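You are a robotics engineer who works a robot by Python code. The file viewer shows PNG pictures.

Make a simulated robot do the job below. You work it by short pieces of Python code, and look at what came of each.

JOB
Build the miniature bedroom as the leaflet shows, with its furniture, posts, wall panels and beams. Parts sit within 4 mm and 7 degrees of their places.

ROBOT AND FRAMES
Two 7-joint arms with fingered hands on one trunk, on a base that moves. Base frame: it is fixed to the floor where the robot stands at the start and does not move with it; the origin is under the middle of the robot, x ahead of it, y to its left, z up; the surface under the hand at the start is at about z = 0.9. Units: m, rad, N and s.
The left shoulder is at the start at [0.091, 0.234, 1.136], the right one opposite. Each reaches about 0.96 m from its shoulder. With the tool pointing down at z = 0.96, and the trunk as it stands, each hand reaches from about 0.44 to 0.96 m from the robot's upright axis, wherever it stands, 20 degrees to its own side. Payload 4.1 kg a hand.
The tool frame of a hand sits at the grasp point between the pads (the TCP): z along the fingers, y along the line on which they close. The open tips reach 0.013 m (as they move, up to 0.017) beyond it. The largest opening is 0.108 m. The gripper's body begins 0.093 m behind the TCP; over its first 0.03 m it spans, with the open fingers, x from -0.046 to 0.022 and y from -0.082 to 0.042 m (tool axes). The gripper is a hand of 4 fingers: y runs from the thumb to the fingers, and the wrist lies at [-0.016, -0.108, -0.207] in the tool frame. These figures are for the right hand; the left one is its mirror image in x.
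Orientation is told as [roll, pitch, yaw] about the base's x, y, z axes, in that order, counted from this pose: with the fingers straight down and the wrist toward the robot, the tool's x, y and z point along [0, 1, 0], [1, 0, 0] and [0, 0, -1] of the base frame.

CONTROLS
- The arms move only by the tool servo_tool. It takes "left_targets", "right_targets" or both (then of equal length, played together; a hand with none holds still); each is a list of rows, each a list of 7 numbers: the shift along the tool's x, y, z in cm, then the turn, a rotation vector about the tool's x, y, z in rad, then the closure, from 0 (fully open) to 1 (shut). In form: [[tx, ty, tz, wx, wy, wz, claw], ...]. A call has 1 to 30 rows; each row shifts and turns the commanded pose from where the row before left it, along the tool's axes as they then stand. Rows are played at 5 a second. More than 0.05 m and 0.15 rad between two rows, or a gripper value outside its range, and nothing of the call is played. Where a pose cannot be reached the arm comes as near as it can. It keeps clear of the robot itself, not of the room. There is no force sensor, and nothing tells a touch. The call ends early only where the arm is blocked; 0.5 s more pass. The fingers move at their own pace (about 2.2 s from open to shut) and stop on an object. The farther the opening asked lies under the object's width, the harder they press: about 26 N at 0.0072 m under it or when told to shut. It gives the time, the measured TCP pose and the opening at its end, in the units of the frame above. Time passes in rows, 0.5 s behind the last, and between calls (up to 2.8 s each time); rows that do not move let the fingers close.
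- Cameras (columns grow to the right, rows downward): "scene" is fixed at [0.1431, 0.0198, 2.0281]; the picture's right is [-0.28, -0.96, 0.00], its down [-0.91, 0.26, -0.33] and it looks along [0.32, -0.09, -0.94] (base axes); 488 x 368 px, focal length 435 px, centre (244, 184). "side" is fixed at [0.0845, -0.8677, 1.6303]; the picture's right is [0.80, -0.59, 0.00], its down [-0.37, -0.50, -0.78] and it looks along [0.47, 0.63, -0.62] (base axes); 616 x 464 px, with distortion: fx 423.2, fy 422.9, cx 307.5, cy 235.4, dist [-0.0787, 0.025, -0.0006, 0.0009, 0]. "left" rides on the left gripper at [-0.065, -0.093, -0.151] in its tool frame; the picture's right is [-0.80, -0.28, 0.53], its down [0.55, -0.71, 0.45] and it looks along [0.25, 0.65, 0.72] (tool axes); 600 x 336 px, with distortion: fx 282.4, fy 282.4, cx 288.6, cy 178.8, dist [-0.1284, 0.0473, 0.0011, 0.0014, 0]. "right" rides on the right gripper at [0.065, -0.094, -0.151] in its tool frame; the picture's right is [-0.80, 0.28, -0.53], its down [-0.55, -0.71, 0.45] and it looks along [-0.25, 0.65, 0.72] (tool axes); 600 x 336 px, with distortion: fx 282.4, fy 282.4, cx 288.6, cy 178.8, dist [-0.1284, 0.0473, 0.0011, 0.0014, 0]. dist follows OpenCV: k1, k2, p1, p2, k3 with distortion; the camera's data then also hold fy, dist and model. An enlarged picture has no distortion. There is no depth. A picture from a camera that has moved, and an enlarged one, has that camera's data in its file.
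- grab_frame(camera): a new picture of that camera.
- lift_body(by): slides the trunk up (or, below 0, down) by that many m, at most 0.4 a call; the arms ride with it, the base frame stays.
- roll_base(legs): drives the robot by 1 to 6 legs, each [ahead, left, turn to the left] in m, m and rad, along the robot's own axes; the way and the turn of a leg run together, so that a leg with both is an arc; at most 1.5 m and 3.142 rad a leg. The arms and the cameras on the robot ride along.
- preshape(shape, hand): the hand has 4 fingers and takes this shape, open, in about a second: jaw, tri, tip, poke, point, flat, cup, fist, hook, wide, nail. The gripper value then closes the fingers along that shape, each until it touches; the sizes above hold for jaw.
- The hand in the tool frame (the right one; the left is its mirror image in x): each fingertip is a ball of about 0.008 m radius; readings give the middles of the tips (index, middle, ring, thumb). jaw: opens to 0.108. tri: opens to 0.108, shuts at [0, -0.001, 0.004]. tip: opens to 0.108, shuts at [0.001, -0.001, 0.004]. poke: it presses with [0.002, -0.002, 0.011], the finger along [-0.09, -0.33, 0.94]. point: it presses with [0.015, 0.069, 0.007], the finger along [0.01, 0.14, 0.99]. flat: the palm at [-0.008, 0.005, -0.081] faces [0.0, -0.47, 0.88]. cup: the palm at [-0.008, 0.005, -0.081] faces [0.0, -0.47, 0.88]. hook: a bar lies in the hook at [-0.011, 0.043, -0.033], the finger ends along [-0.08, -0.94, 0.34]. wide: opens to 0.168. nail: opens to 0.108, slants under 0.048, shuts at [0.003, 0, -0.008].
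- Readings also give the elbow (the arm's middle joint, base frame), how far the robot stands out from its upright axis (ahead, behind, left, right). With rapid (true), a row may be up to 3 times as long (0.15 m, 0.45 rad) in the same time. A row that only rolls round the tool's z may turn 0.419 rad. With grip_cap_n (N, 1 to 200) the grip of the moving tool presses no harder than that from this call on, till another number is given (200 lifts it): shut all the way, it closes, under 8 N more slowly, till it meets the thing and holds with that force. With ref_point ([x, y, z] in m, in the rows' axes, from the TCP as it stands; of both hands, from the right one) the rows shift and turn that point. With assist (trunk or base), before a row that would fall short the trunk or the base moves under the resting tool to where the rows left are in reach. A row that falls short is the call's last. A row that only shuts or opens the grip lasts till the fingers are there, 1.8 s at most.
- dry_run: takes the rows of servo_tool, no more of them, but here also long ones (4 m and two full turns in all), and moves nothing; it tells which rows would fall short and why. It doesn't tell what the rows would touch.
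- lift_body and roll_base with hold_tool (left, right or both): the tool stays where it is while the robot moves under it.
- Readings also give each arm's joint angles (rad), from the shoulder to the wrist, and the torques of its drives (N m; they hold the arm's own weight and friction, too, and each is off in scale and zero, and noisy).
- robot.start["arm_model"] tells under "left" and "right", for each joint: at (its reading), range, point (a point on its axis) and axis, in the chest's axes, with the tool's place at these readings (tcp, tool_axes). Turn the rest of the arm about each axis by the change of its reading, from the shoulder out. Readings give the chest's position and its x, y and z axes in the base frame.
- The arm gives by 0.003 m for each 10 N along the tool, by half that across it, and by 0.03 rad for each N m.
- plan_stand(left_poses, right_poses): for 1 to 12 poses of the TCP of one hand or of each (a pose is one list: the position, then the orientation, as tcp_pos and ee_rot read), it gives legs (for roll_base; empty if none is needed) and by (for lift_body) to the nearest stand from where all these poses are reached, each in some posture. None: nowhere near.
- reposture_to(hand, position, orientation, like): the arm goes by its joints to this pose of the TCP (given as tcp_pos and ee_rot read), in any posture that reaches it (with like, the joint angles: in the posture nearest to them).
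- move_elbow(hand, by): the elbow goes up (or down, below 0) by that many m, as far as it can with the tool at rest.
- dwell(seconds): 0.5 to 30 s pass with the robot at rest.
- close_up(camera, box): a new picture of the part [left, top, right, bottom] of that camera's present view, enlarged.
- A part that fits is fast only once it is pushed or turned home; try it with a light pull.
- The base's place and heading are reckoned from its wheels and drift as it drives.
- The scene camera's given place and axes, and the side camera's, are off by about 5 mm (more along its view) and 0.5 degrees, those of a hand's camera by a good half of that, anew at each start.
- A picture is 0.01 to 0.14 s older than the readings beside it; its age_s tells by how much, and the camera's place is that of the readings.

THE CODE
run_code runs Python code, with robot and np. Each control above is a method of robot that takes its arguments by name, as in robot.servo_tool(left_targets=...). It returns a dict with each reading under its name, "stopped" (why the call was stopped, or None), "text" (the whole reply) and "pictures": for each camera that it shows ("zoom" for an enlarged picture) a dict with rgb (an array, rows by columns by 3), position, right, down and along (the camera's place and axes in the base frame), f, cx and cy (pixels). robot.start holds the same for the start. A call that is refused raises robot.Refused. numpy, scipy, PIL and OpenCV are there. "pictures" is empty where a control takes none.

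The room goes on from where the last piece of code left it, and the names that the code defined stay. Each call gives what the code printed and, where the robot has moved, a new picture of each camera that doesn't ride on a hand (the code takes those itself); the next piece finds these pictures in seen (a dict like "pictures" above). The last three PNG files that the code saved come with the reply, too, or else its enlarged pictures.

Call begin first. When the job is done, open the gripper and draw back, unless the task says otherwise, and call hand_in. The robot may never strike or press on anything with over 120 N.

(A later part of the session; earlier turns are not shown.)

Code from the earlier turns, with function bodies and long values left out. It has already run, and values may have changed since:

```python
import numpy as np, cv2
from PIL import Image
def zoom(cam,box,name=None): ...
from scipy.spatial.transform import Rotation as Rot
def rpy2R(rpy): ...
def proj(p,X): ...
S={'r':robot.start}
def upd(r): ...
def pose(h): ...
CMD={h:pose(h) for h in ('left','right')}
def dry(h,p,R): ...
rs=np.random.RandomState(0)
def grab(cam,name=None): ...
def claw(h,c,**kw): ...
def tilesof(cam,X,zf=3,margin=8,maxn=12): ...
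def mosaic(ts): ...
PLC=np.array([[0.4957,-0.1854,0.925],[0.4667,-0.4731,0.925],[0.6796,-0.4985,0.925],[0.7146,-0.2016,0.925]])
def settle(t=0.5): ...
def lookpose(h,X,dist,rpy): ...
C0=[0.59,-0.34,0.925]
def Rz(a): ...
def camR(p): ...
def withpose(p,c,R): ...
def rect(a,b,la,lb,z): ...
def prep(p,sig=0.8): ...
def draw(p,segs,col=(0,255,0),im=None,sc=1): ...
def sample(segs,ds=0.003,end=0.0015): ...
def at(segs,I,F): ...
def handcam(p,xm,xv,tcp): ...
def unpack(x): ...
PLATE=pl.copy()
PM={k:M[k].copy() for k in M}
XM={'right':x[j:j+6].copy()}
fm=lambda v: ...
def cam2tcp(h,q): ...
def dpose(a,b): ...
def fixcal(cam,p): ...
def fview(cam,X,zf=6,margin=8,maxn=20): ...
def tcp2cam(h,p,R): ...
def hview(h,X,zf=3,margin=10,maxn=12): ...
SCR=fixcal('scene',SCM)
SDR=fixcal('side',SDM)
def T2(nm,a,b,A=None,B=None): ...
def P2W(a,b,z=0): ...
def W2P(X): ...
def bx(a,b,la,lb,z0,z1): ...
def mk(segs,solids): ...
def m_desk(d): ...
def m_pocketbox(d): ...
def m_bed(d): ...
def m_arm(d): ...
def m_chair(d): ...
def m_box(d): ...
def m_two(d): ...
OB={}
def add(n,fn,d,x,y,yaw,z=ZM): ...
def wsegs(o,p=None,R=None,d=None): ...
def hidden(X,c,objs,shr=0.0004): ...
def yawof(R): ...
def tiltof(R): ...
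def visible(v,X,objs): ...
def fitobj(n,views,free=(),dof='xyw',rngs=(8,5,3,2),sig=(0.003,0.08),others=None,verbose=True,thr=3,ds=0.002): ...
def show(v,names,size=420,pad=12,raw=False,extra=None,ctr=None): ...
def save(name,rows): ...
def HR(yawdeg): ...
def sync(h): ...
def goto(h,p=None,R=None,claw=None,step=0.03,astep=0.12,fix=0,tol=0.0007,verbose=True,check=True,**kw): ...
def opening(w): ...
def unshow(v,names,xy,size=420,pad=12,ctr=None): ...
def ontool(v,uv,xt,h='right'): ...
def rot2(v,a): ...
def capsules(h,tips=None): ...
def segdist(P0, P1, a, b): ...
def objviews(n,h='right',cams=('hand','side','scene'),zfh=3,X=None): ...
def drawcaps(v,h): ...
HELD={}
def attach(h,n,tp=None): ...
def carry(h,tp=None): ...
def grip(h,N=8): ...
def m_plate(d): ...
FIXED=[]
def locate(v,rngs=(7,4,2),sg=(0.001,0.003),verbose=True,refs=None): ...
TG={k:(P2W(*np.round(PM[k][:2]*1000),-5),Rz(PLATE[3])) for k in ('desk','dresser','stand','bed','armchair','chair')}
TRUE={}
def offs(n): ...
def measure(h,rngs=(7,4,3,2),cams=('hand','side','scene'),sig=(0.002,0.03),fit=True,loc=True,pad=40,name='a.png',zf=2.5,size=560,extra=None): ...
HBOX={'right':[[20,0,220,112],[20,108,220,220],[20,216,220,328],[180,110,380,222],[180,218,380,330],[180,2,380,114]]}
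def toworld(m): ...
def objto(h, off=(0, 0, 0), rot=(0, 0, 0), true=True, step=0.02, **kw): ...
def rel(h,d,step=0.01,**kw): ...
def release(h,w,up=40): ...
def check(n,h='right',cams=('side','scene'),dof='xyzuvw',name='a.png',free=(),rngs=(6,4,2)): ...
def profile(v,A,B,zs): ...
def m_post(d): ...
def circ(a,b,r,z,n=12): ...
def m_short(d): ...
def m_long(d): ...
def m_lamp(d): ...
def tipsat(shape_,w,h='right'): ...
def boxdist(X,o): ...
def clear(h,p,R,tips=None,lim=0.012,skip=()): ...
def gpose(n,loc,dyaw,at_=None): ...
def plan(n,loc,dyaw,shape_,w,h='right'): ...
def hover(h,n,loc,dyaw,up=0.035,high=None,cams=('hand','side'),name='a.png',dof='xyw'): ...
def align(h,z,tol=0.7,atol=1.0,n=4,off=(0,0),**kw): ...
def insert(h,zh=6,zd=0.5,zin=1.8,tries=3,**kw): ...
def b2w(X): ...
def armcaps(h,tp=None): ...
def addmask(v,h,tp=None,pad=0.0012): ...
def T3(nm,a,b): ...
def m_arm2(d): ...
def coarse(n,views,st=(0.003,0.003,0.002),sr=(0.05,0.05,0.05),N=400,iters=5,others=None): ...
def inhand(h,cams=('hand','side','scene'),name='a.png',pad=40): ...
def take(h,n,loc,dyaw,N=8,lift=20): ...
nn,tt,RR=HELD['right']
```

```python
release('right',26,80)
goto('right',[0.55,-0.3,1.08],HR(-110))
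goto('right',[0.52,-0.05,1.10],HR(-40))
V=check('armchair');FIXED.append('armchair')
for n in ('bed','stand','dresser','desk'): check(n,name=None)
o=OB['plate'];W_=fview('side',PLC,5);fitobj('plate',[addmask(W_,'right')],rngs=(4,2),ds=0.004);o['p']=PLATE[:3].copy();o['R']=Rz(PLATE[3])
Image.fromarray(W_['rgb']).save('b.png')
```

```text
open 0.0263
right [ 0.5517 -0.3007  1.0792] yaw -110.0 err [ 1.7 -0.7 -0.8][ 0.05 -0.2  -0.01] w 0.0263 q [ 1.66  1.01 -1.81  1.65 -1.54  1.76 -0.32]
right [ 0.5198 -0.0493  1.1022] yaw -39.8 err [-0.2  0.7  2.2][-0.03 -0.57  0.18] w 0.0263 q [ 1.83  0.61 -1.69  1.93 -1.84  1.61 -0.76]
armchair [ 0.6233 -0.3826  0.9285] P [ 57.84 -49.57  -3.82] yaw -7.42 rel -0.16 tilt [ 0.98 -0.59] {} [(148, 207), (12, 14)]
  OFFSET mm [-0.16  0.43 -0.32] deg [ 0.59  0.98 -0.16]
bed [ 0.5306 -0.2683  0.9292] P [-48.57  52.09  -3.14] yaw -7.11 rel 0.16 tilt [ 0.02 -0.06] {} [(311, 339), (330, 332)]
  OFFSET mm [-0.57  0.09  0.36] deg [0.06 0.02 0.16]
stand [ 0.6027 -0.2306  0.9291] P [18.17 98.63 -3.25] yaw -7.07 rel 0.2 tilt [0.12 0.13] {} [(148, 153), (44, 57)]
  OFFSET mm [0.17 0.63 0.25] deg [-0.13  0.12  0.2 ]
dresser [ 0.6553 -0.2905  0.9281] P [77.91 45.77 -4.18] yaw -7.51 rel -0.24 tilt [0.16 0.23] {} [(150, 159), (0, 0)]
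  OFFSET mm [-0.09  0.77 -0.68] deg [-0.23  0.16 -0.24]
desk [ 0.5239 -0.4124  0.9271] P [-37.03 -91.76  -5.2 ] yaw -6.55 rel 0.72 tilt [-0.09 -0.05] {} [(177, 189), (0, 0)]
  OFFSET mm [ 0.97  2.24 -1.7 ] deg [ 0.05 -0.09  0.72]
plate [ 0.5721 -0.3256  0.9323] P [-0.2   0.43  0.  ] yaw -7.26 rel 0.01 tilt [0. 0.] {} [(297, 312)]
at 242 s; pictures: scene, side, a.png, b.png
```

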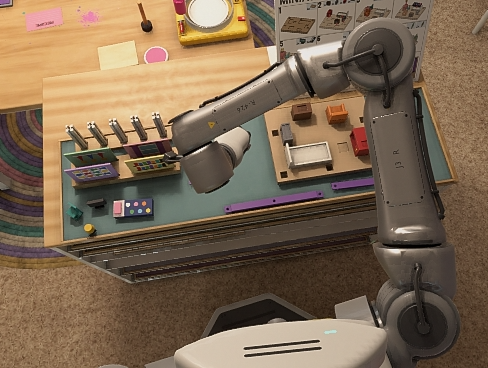

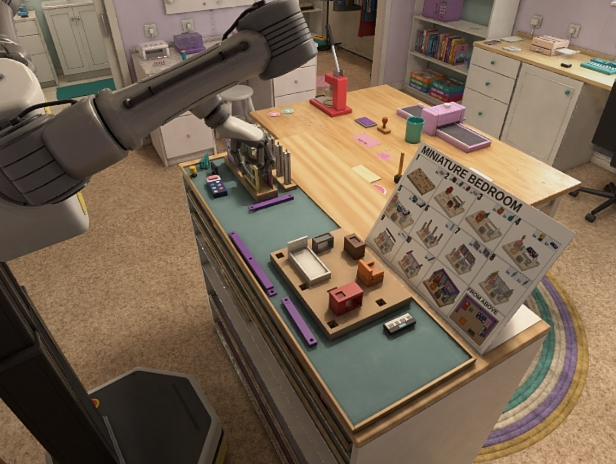

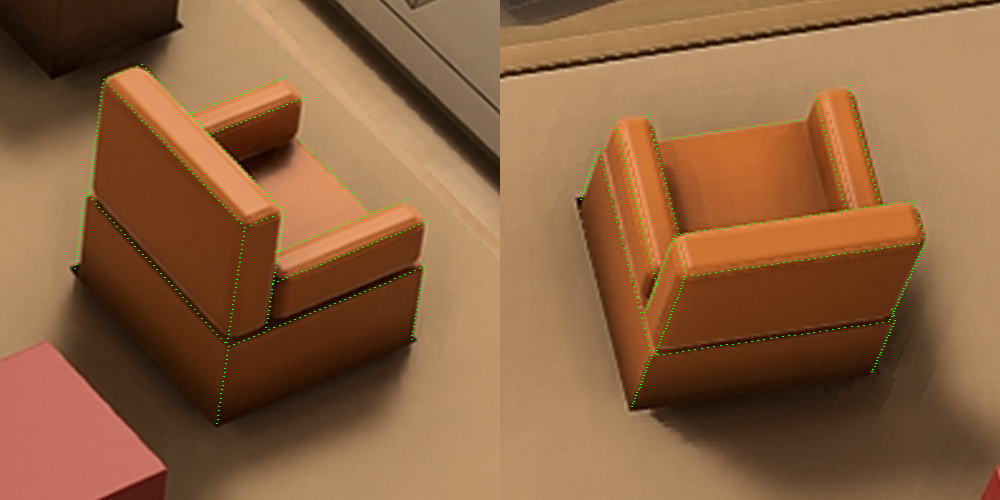

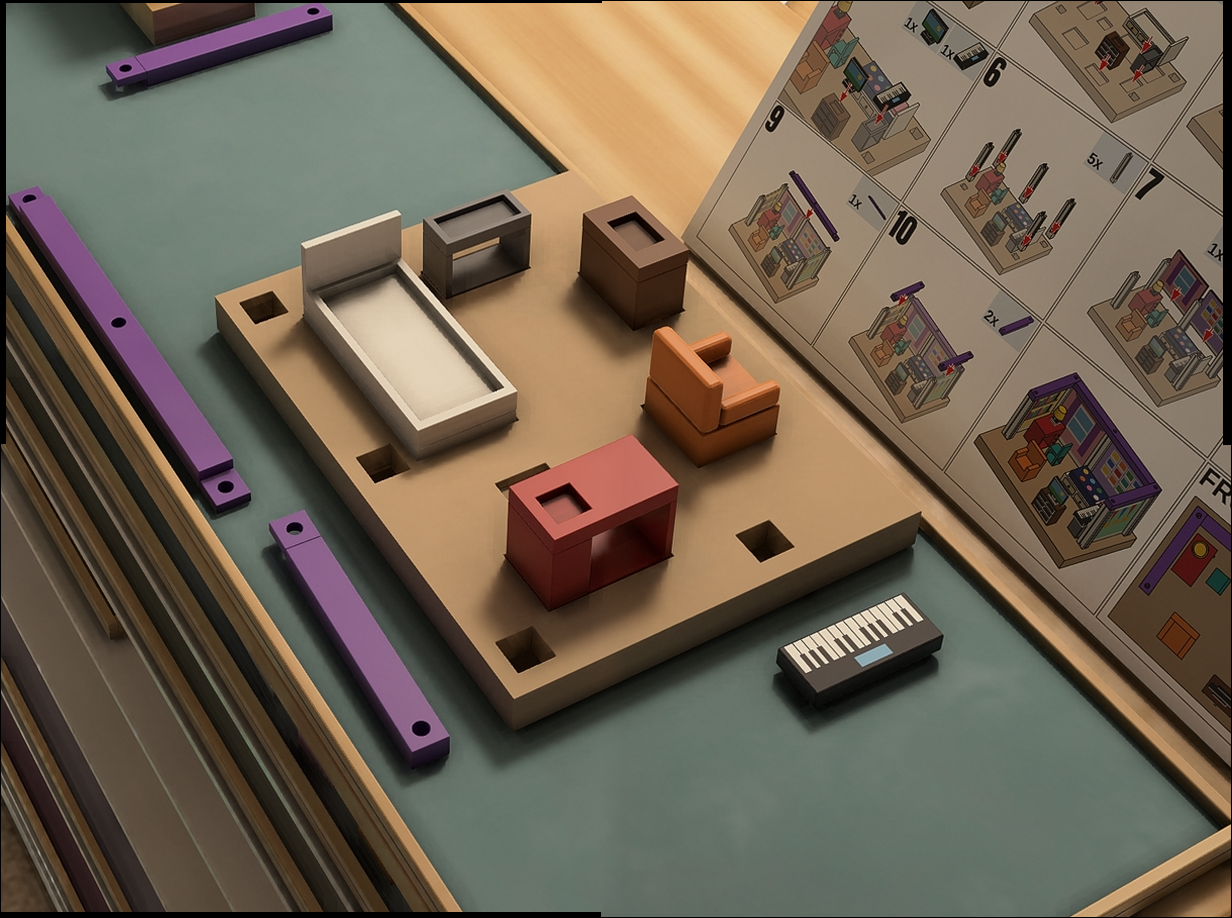

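```python
FILLED=set(['dresser','armchair','stand','bed','desk'])
def m_plate(d):
    s=np.concatenate([rect(*PM[k],0) if k not in FILLED else rect(0,0,0.004,0.004,-0.012) for k in PM]);return s,np.array([bx(0,0,216,290,-22,0)])/1000
OB['plate']['fn']=m_plate
def seated(n,z=-3.2,cams=('side','scene'),name=None):
    o=OB[n];o['p']=np.r_[TG[n][0][:2],PLATE[2]+z/1000];o['R']=Rz(np.radians(yawof(o['R'])));return check(n,cams=cams,dof='xyw',name=name,rngs=(4,2,2))
for n in ('bed','stand','dresser','desk','armchair'): seated(n)
fitobj('plate',[addmask(W_,'right')],rngs=(4,2),ds=0.004);o['p']=PLATE[:3].copy();o['R']=Rz(PLATE[3])
TW=[np.eye(3),np.zeros(3)]
def pose(h):
    r=S['r'];return TW[0]@np.array(r[h+'_tcp_pos'],float)+TW[1],TW[0]@rpy2R(r[h+'_ee_rot'])
def chest(r=None):
    r=r or S['r'];return TW[0]@np.array(r['chest position'])+TW[1],TW[0]@np.array(r['chest axes']).T
def toworld(m):
    o=withpose(m,TW[0]@m['position']+TW[1],TW[0]@camR(m))
    if 'full' in m: o['full']=toworld(m['full'])
    return o
def hview(h,X,zf=3,margin=10,maxn=12):
    full,ts=tilesof(h,(np.array(X).reshape(-1,3)-TW[1])@TW[0],zf,margin,maxn);m=mosaic(ts)
    m=handcam(m,XM[h],np.zeros(6),np.zeros(3));m['full']=handcam(full,XM[h],np.zeros(6),np.zeros(3));m['cam']=h
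    return toworld(m)
goto('right',[0.50,-0.25,1.14],HR(-40))
r=upd(robot.roll_base(legs=[[0.025,0.22,0]]));print(r['text'])
for h in ('left','right'): CMD[h]=pose(h)
```

```text
bed [ 0.5307 -0.2683  0.9291] P [-48.53  52.07  -3.2 ] yaw -7.12 rel 0.14 tilt [0. 0.] {} [(307, 337), (329, 331)]
  OFFSET mm [-0.53  0.07  0.3 ] deg [0.   0.   0.14]
stand [ 0.6028 -0.2305  0.9291] P [18.21 98.66 -3.2 ] yaw -7.15 rel 0.12 tilt [0. 0.] {} [(147, 153), (45, 57)]
  OFFSET mm [0.21 0.66 0.3 ] deg [0.   0.   0.12]
dresser [ 0.6546 -0.2913  0.9291] P [77.29 44.97 -3.2 ] yaw -7.51 rel -0.24 tilt [0. 0.] {} [(150, 161), (0, 0)]
  OFFSET mm [-0.71 -0.03  0.3 ] deg [ 0.    0.   -0.24]
desk [ 0.5225 -0.4139  0.9291] P [-38.25 -93.35  -3.2 ] yaw -6.49 rel 0.78 tilt [0. 0.] {} [(177, 191), (0, 0)]
  OFFSET mm [-0.25  0.65  0.3 ] deg [0.   0.   0.78]
armchair [ 0.6239 -0.3835  0.9291] P [ 58.49 -50.4   -3.2 ] yaw -8.22 rel -0.95 tilt [0. 0.] {} [(152, 203), (10, 14)]
  OFFSET mm [ 0.49 -0.4   0.3 ] deg [ 0.    0.   -0.95]
plate [ 0.5721 -0.3256  0.9323] P [-0.16  0.44  0.  ] yaw -7.26 rel 0.01 tilt [0. 0.] {} [(186, 188)]
right [ 0.4985 -0.2527  1.1381] yaw -39.8 err [-1.5 -2.7 -1.9][ 0.21 -0.55  0.18] w 0.0263 q [ 1.85  1.22 -1.78  2.25 -1.95  1.49 -1.02]
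time_s: 246.4
left_tcp_pos: [0.5225, 0.7741, 1.4479]
left_ee_rot: [-0.002, -0.001, 0.501]
left_gripper_width: 0.1075
left_shape: jaw
left_fingertips: [[-0.0085, 0.0602, 0.0039], [0.01, 0.0618, 0.0047], [0.0283, 0.0621, -0.0002], [0.007, -0.0611, 0.0016]]
left_joint angles: [1.264, 1.819, -0.557, 1.511, -1.663, 1.712, -2.604]
left_joint torques: [10.2, 6.15, 9.34, -0.69, 0.17, -0.47, 0.06]
left_elbow: [0.1573, 0.815, 1.4648]
right_tcp_pos: [0.5262, -0.0284, 1.1378]
right_ee_rot: [0.004, -0.007, -0.696]
right_gripper_width: 0.0263
right_shape: tri
right_fingertips: [[0.0089, 0.0205, 0.0044], [-0.0095, 0.022, 0.0045], [-0.0272, -0.0079, -0.061], [-0.0009, -0.0231, 0.0028]]
right_joint angles: [1.848, 1.22, -1.778, 2.246, -1.943, 1.496, -1.019]
right_joint torques: [17.17, 3.71, 6.34, -1.14, 0.23, 0.3, 0.11]
right_elbow: [0.3656, -0.2629, 1.497]
trunk travel left (down, up): [-0.83, 0.11]
robot x, y, heading: [0.0256, 0.2195, 0.0]
stands out: [0.569, 0.289, 0.667, 0.562]
chest position: [0.03, 0.2238, 1.3226]
chest axes: [[1.0, 0.0001, -0.0033], [-0.0001, 1.0, -0.0026], [0.0033, 0.0026, 1.0]]
at 246 s; pictures: scene, side, 773_zoom.png, 775_zoom.png, 777_zoom.png
```

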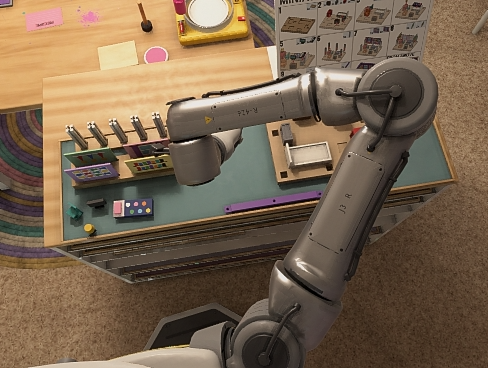

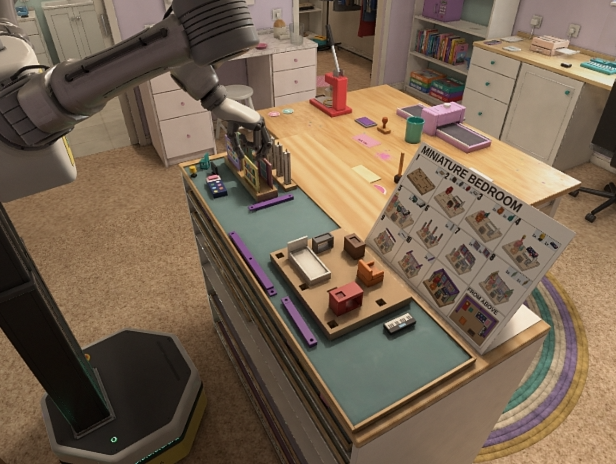

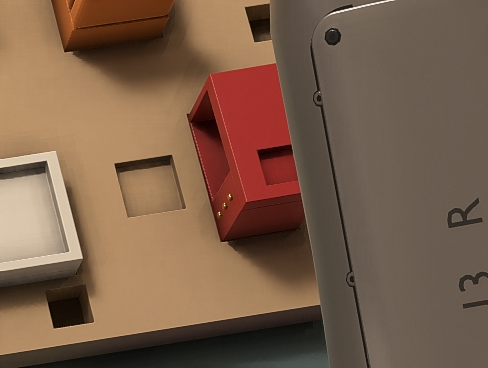

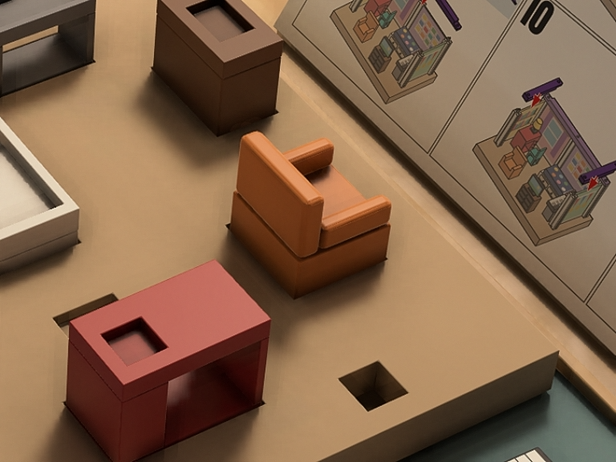

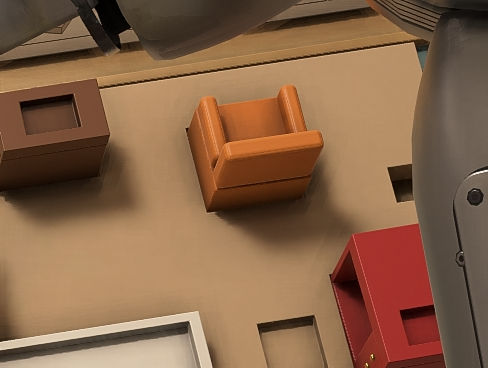

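```python
def plateshift(views,others=None):
    o=OB['plate'];p,R=o['p'].copy(),o['R'].copy();fitobj('plate',views,rngs=(4,2),ds=0.004,others=others);out=(o['p'].copy(),o['R'].copy());o['p'],o['R']=p,R;return out
plateshift([SDR],[]);plateshift([SCR],[])
def wideview(h):
    ts=[zoom(h,b) for b in HBOX[h]];m=handcam(mosaic(ts),XM[h],np.zeros(6),np.zeros(3));m['full']=handcam(grab(h),XM[h],np.zeros(6),np.zeros(3));m['cam']=h;m=toworld(m);return addmask(m,h)
REG=[];ims=[]
for dist,rpy in [(0.34,[0,0.1,-0.9]),(0.34,[0,0.1,-1.8])]:
    p,R=lookpose('right',C0,dist,rpy);goto('right',p,R);settle()
    v=wideview('right');q=locate(v,rngs=(20,12,7,4,2),sg=(0.005,0.01));t=cam2tcp('right',q);m=cam2tcp('right',v);print(fm(dpose(t,m)));REG.append((t,m))
    ims.append(draw(q,wsegs(OB['plate'])))
    plateshift([addmask(fview('side',PLC,5),'right')]);plateshift([addmask(fview('scene',PLC,5),'right')])
save('a.png',[ims[0],ims[1]])
```

```text
plate [ 0.5723 -0.326   0.9323] P [0.03 0.06 0.  ] yaw -7.27 rel 0.0 tilt [0. 0.] {} [(228, 230)]
plate [ 0.5722 -0.3261  0.9323] P [ 0.01 -0.03  0.  ] yaw -7.27 rel 0.0 tilt [0. 0.] {} [(264, 264)]
right [ 0.4837 -0.3255  1.0649] yaw -51.7 err [-1.  -3.2 -1.6][ 0.25  0.05 -0.18] w 0.0263 q [ 1.58  1.86 -1.92  1.98 -2.02  1.03 -1.62]
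  cam [-1.4 -4.7 -0.8][-0.12 -0.06 -0.1 ] 725 883
[-1.4 -4.6 -0.9][-0.12 -0.06 -0.1 ]
plate [ 0.5721 -0.3256  0.9323] P [-0.16  0.44  0.  ] yaw -7.26 rel 0.0 tilt [0. 0.] {} [(177, 178)]
plate [ 0.5721 -0.3257  0.9323] P [-0.18  0.35  0.  ] yaw -7.26 rel 0.01 tilt [0. 0.] {} [(147, 148)]
right [ 0.5404 -0.2453  1.0678] yaw -103.1 err [2.  1.2 1.3][0.12 0.03 0.01] w 0.0263 q [ 1.59  1.45 -1.84  1.77 -1.73  1.55 -0.72]
  cam [-2.7 -4.3 -1.5][-0.1   0.01 -0.17] 701 921
[-2.6 -4.3 -1.6][-0.1   0.01 -0.17]
plate [ 0.5721 -0.3256  0.9323] P [-0.16  0.44  0.  ] yaw -7.26 rel 0.01 tilt [0. 0.] {} [(182, 187)]
plate [ 0.5721 -0.3257  0.9323] P [-0.14  0.36  0.  ] yaw -7.25 rel 0.02 tilt [0. 0.] {} [(152, 153)]
at 253 s; pictures: scene, side, a.png
```

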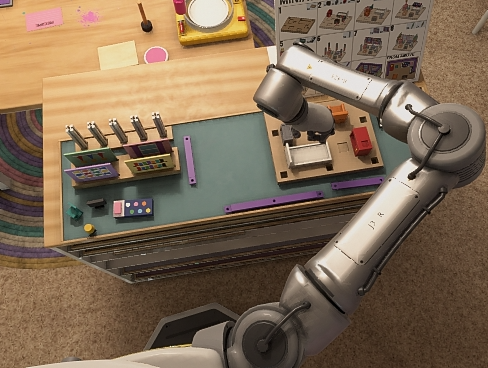

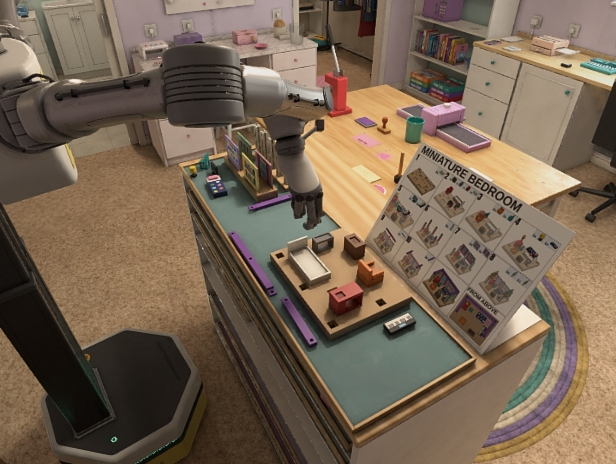

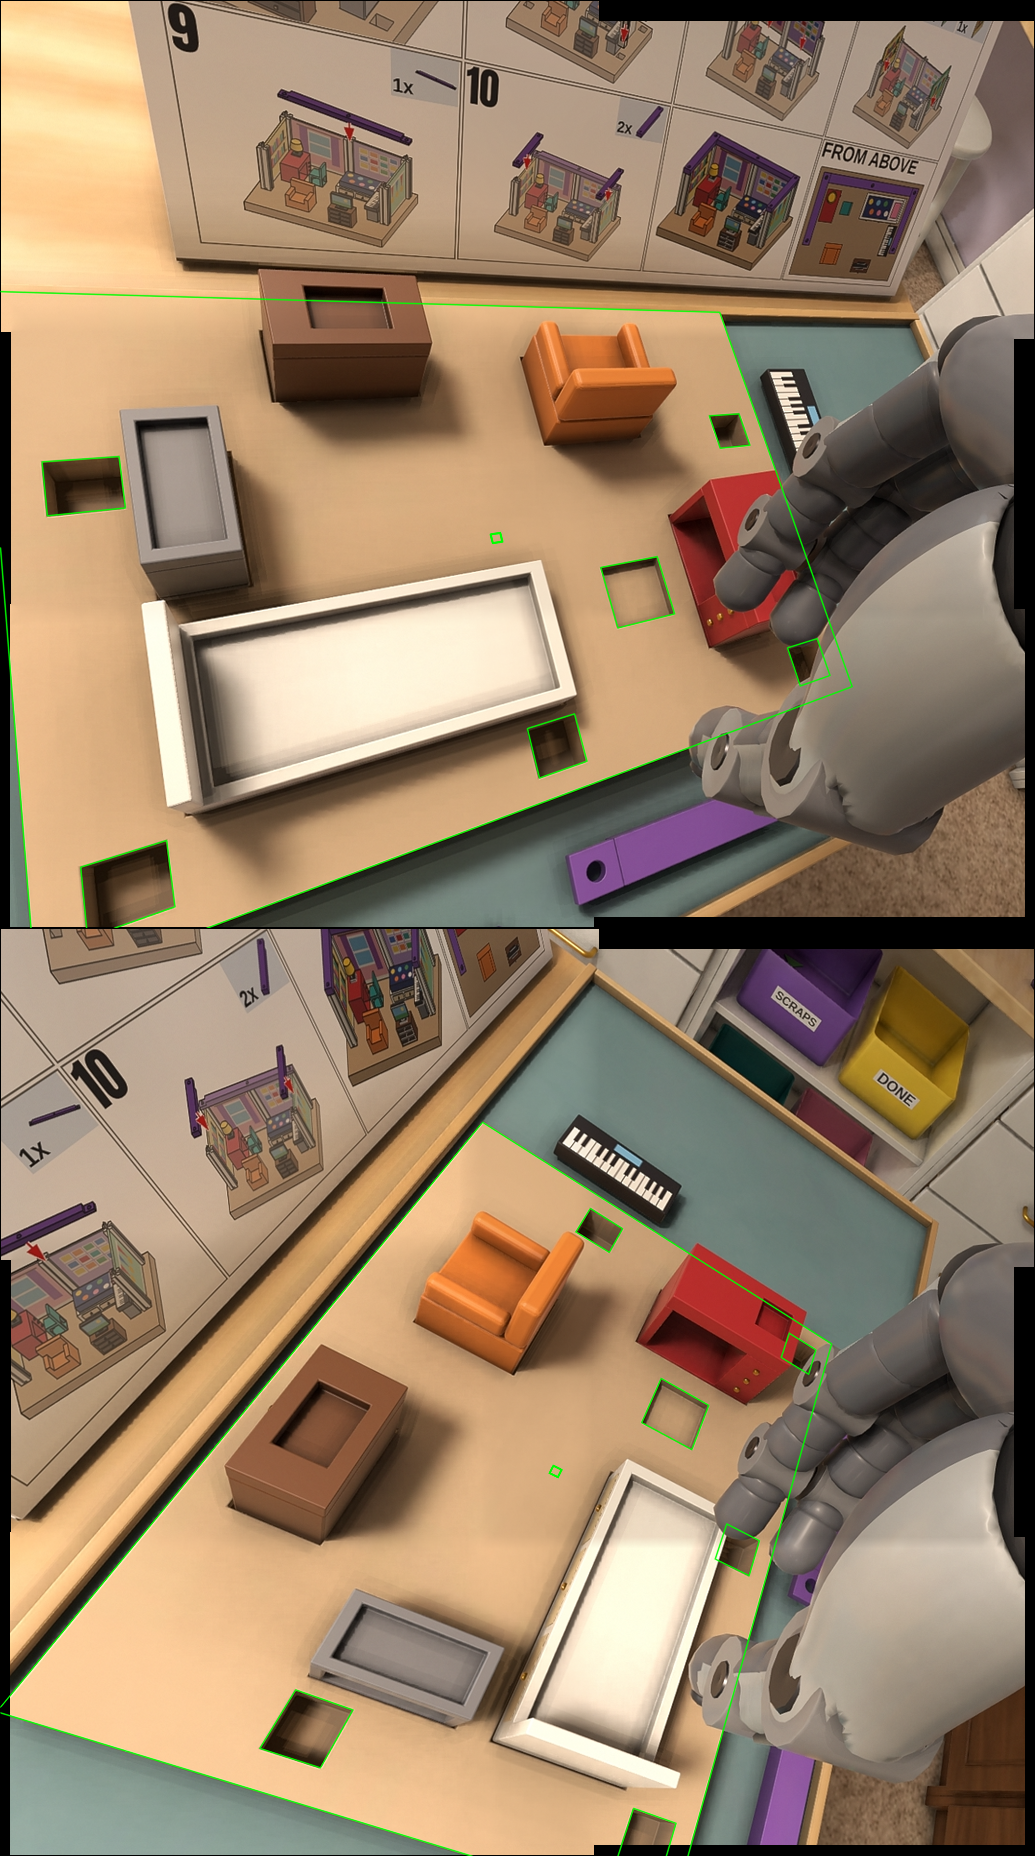

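```python
def updplate(h='right',cams=('side','scene')):
    global PLATE
    V=[addmask(fview(c,PLC,4),h) for c in cams];p,R=plateshift(V);o=OB['plate'];dR=R@o['R'].T;p0=o['p'].copy()
    for n in FIXED: OB[n]['p']=p+dR@(OB[n]['p']-p0);OB[n]['R']=dR@OB[n]['R']
    for n in TG: TG[n]=(p+dR@(TG[n][0]-p0),dR@TG[n][1])
    o['p'],o['R']=p,R;PLATE=np.r_[p,np.radians(yawof(R))];return V
updplate()
for n in ('bed','stand','dresser','desk','armchair'): seated(n)
Rw=Rz(np.radians(-0.13));c=np.array([0.51,-0.29,1.0]);TW[0]=Rw;TW[1]=c-Rw@c+np.array([-2.1,-4.0,-1.0])/1000
for h in ('left','right'): CMD[h]=pose(h)
plan('chair',(0,10.8,47.5),-90,'tri',20)
goto('right',[0.52,0.0,1.12],HR(-140))
goto('right',[0.53,0.25,1.12],HR(-190))
p,R=gpose('chair',(0,10.8,47.5),-90);print(dry('right',[p[0],p[1],1.1],R)['text'])
```

```text
plate [ 0.5721 -0.3256  0.9323] P [-0.14  0.46  0.  ] yaw -7.26 rel 0.01 tilt [0. 0.] {} [(181, 184), (154, 154)]
bed [ 0.5307 -0.2683  0.9291] P [-48.39  51.6   -3.2 ] yaw -7.12 rel 0.14 tilt [0. 0.] {} [(308, 337), (320, 324)]
  OFFSET mm [-0.39 -0.4   0.3 ] deg [0.   0.   0.14]
stand [ 0.6028 -0.2305  0.9291] P [18.37 98.21 -3.2 ] yaw -7.09 rel 0.17 tilt [0. 0.] {} [(148, 156), (80, 89)]
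  OFFSET mm [0.37 0.21 0.3 ] deg [0.   0.   0.17]
dresser [ 0.6545 -0.2914  0.9291] P [77.39 44.38 -3.2 ] yaw -7.29 rel -0.03 tilt [0. 0.] {} [(143, 154), (0, 0)]
  OFFSET mm [-0.61 -0.62  0.3 ] deg [ 0.    0.   -0.03]
desk [ 0.5225 -0.4139  0.9291] P [-38.11 -93.82  -3.2 ] yaw -6.49 rel 0.77 tilt [0. 0.] {} [(174, 191), (66, 68)]
  OFFSET mm [-0.11  0.18  0.3 ] deg [0.   0.   0.77]
armchair [ 0.6238 -0.3835  0.9291] P [ 58.55 -50.92  -3.2 ] yaw -8.24 rel -0.98 tilt [0. 0.] {} [(152, 204), (0, 0)]
  OFFSET mm [ 0.55 -0.92  0.3 ] deg [ 0.    0.   -0.98]
pick  [0.566  0.3596 0.9575] 130.2 {'chair': (6.0, 't3')}
place [ 0.5295 -0.3597  0.9763] -97.3 {'desk': (-2.7, 'i2')}
right [0.5205 0.0012 1.1186] yaw -140.2 err [ 0.5  1.2 -1.4][ 0.    0.   -0.22] w 0.0263 q [ 1.73  0.93 -1.82  1.67 -1.12  1.78  0.25]
right [0.5284 0.2489 1.1221] yaw 170.3 err [-1.6 -1.1  2.1][-0.08 -0.1   0.27] w 0.0263 q [ 1.72  0.52 -1.74  1.33 -0.65  1.47  1.08]
every row is in reach
right fingertips at the last pose, as now bent (base frame): [[0.545, 0.373, 1.098], [0.559, 0.385, 1.097], [0.591, 0.374, 1.162], [0.58, 0.347, 1.099]]
at 259 s; pictures: scene, side, 848_zoom.png, 850_zoom.png, 852_zoom.png
```

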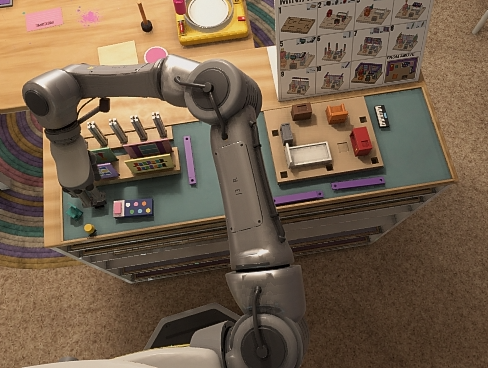

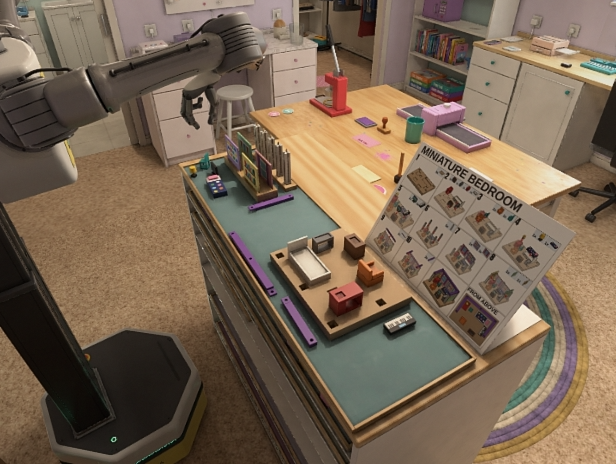

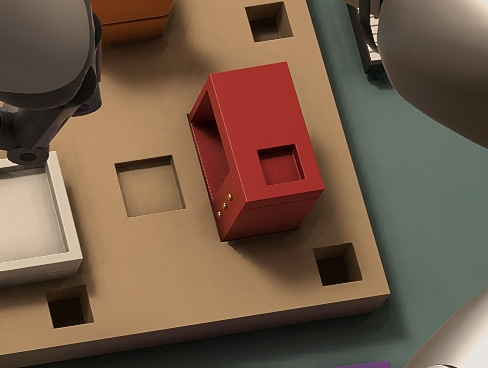

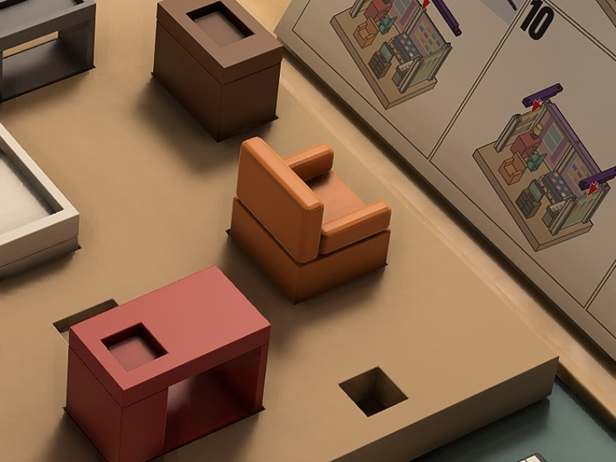

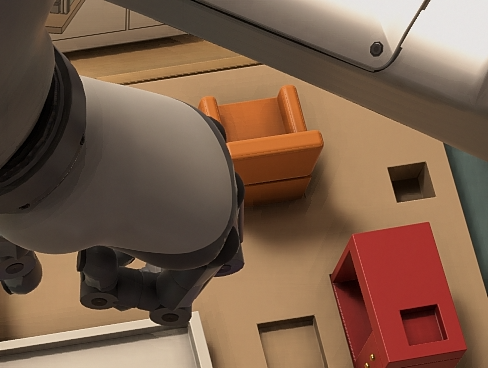

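```python
plan('chair',(0,10.8,49.5),-90,'tri',12)
claw('right',opening(22))
V=hover('right','chair',(0,10.8,49.5),-90,up=0.03,high=1.10,cams=('hand','side','scene'))
```

```text
pick  [0.566  0.3596 0.9595] 130.2 {'chair': (2.0, 't3')}
place [ 0.5295 -0.3597  0.9783] -97.3 {'desk': (0.5, 'i2')}
right [0.5675 0.3601 1.0993] yaw 130.6 err [ 1.5  0.5 -0.7][-0.36  0.07  0.31] w 0.0209 q [ 1.71  0.39 -1.78  1.2  -0.51  1.06  1.59]
right [0.5649 0.3586 0.988 ] yaw 130.5 err [-1.1 -1.  -1.5][-0.14 -0.19  0.26] w 0.0209 q [ 1.55  0.31 -1.83  1.12 -0.56  0.97  1.49]
chair [0.5587 0.3681 0.91  ] P [-101.04  686.44  -22.31] yaw -139.12 rel -131.86 tilt [0. 0.] {} [(76, 116), (123, 145), (103, 151)]
  moved [-0.3  0.3  0. ]
at 264 s; pictures: scene, side, a.png
```

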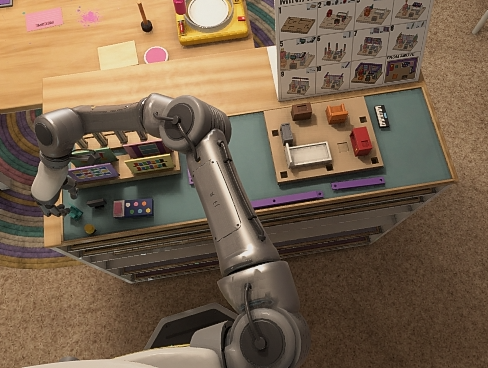

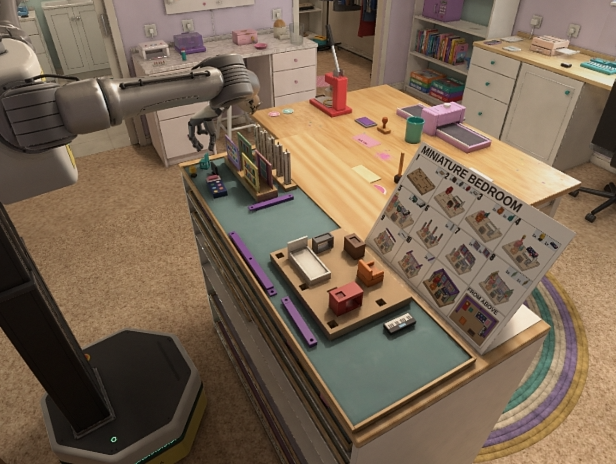

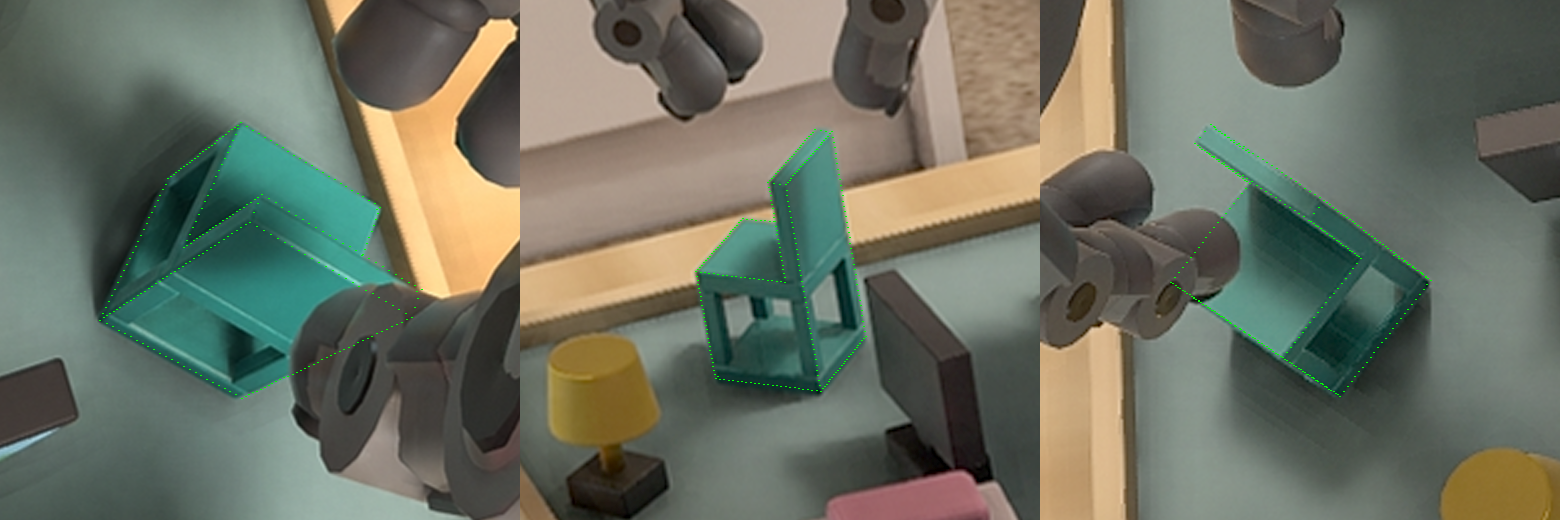

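```python
take('right','chair',(0,9.5,49),-90,N=8,lift=15)
V=inhand('right')
```

```text
right [0.5646 0.3599 0.9574] yaw 130.5 err [-0.3 -1.  -1.6][-0.12 -0.03 -0.37] w 0.0209 q [ 1.51  0.27 -1.85  1.07 -0.57  0.96  1.46]
grip w 0.0002 [[9.7, 5.5, 5.1], [-9.4, 5.7, 4.1], [-26.4, -4.6, -71.7], [1.6, -10.5, 3.7]]
lifted w 0.0001
  coarse [ 1.7  0.4 -2.7][ 0.81 -4.48  2.43]
chair [0.5643 0.3693 0.9226] P [-95.62 688.31  -9.7 ] yaw -137.43 rel -130.17 tilt [-4.72 -1.16] {} [(42, 71), (62, 88), (55, 90)]
  rel [-4.071   5.0686 50.3704]
at 270 s; pictures: scene, side, a.png
```

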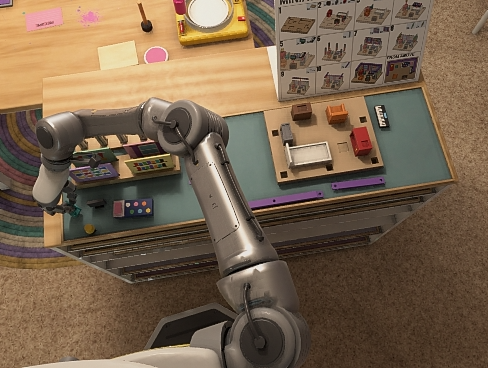

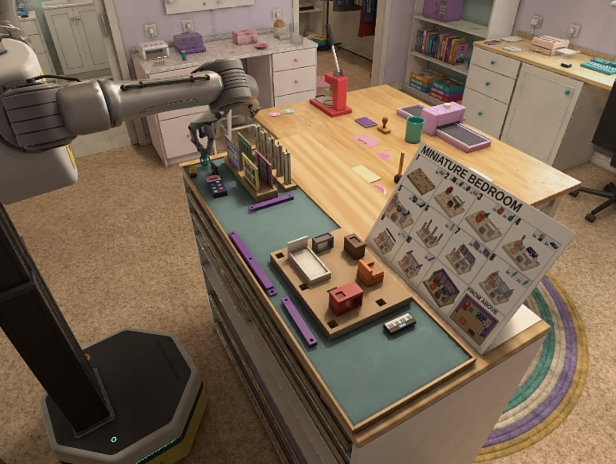

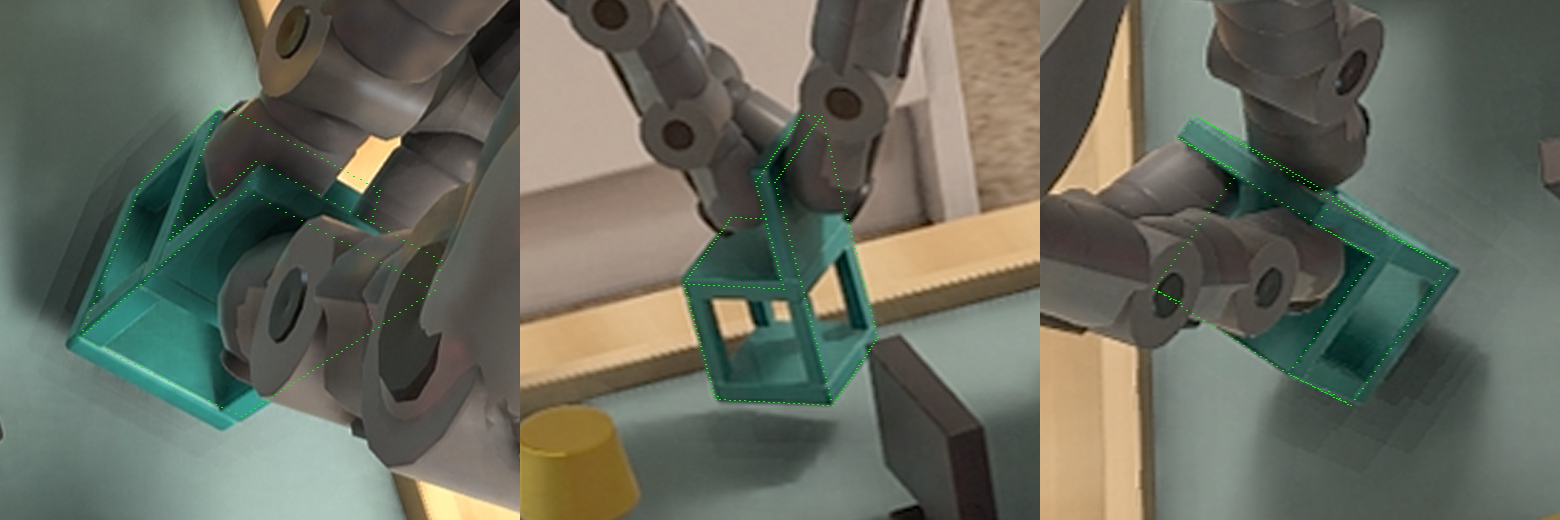

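```python
V=inhand('right',name=None)
rel('right',(-10,0,60),step=0.02)
goto('right',[0.52,0.30,1.12],HR(-200))
goto('right',[0.51,0.0,1.10],HR(-140))
objto('right',(0,0,85),true=False,step=0.03)
objto('right',(0,0,25),true=False)
def measure2(h,**kw):
    V=measure(h,fit=False,name=None,**{k:v for k,v in kw.items() if k in('cams','loc')});n=HELD[h][0];coarse(n,V);attach(h,n,TRUE[h]);return measure(h,rngs=(4,3,2),**kw)
V=measure2('right');print(clear('right',*pose('right')))
```

```text
coarse [-0.3  0.1  0.5][-0.26  0.08  0.79]
chair [0.5642 0.3693 0.9224] P [-95.68 688.33  -9.95] yaw -137.3 rel -130.04 tilt [-4.72 -1.13] {} [(43, 70), (54, 89), (53, 90)]
  rel [-4.0547  5.1274 50.6189]
right [0.5178 0.2986 1.1187] yaw 159.7 err [-2.2 -1.4 -1.3][ 0.4  -0.08 -0.27] w 0.0001 q [ 1.72  0.46 -1.73  1.32 -0.6   1.34  1.26]
right [0.5101 0.0016 1.0997] yaw -140.4 err [ 0.1  1.6 -0.3][ 0.07  0.28 -0.45] w 0.0008 q [ 1.7   0.93 -1.82  1.7  -1.14  1.75  0.28]
right [ 0.5306 -0.363   1.066 ] yaw -99.4 err [0.8 0.3 1.7][-0.33 -0.11  0.02] w 0.0 q [ 1.67  1.56 -2.03  1.72 -1.93  1.44 -0.85]
right [ 0.5296 -0.3642  1.0036] yaw -99.5 err [-0.2 -1.  -0.7][-0.25 -0.01 -0.1 ] w 0.0 q [ 1.54  1.48 -2.03  1.68 -1.97  1.34 -0.75]
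  cam [ 0.1 -0.7  1.3][-0.11  0.24 -0.07] 235 333
  in-hand change [0. 0. 0.][ 0.  0. -0.]
  OFFSET mm [ 2.12 -1.67 24.12] deg [-0.48  0.06 -0.11]
  coarse [ 3.  -1.3  2.3][ 1.81 -5.72 -0.77]
  cam [ 0.1 -0.7  1.3][-0.11  0.24 -0.07] 243 328
chair [ 0.5354 -0.3724  0.9551] P [-30.53 -51.07  22.82] yaw -7.93 rel -0.67 tilt [-5.25 -2.66] {} [(71, 81), (58, 66), (18, 22)]
  in-hand change [-0.1 -0.4  0.1][ 0.65 -0.13 -0.36]
  OFFSET mm [ 7.47 -1.07 26.32] deg [ 2.69 -5.24 -0.54]
{'chair': (-3.8, 't3')}
at 280 s; pictures: scene, side, a.png
```

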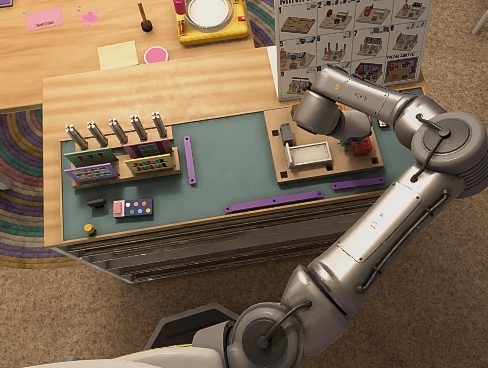

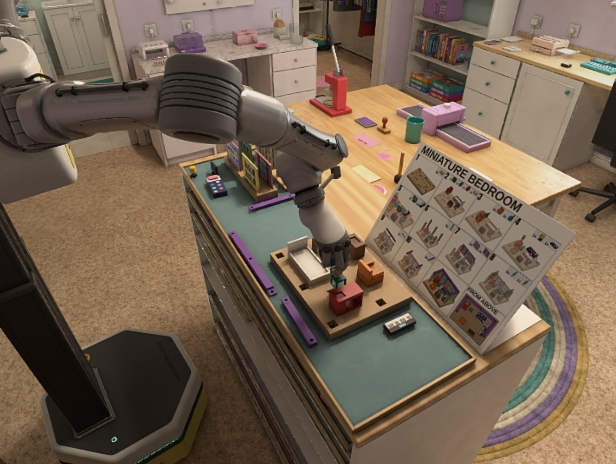

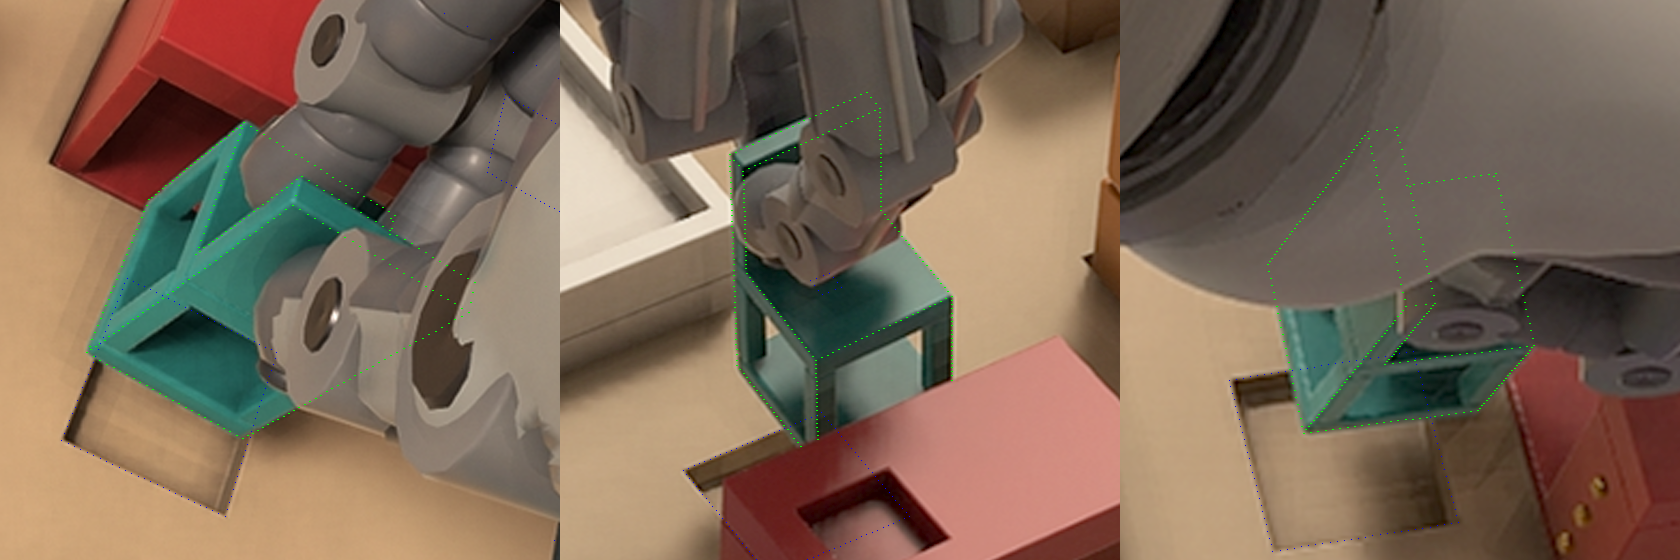

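```python
V=align('right',12,n=3);print(clear('right',*pose('right')))
```

```text
cam [-0.5 -0.1  0.4][ 0.12 -0.26  0.03] 258 345
chair [ 0.5263 -0.3701  0.9408] P [-39.83 -49.96   8.5 ] yaw -8.94 rel -1.68 tilt [ 0.8  -0.31] {} [(59, 74), (44, 54), (37, 56)]
  in-hand change [-1.6  0.1 -0.2][-0.23 -1.45  1.71]
  OFFSET mm [-1.83  0.04 12.  ] deg [ 0.3   0.81 -1.68]
  cam [ 0.1 -0.7  0.8][-0.04 -0.   -0.03] 263 334
chair [ 0.528  -0.3708  0.9411] P [-38.05 -50.38   8.75] yaw -6.69 rel 0.57 tilt [ 0.31 -0.01] {} [(62, 76), (46, 57), (40, 53)]
  in-hand change [0.5 0.3 0. ][-0.08  0.32 -0.82]
  OFFSET mm [-0.05 -0.38 12.25] deg [0.01 0.31 0.57]
{'chair': (-4.1, 't3')}
at 282 s; pictures: scene, side, a.png
```

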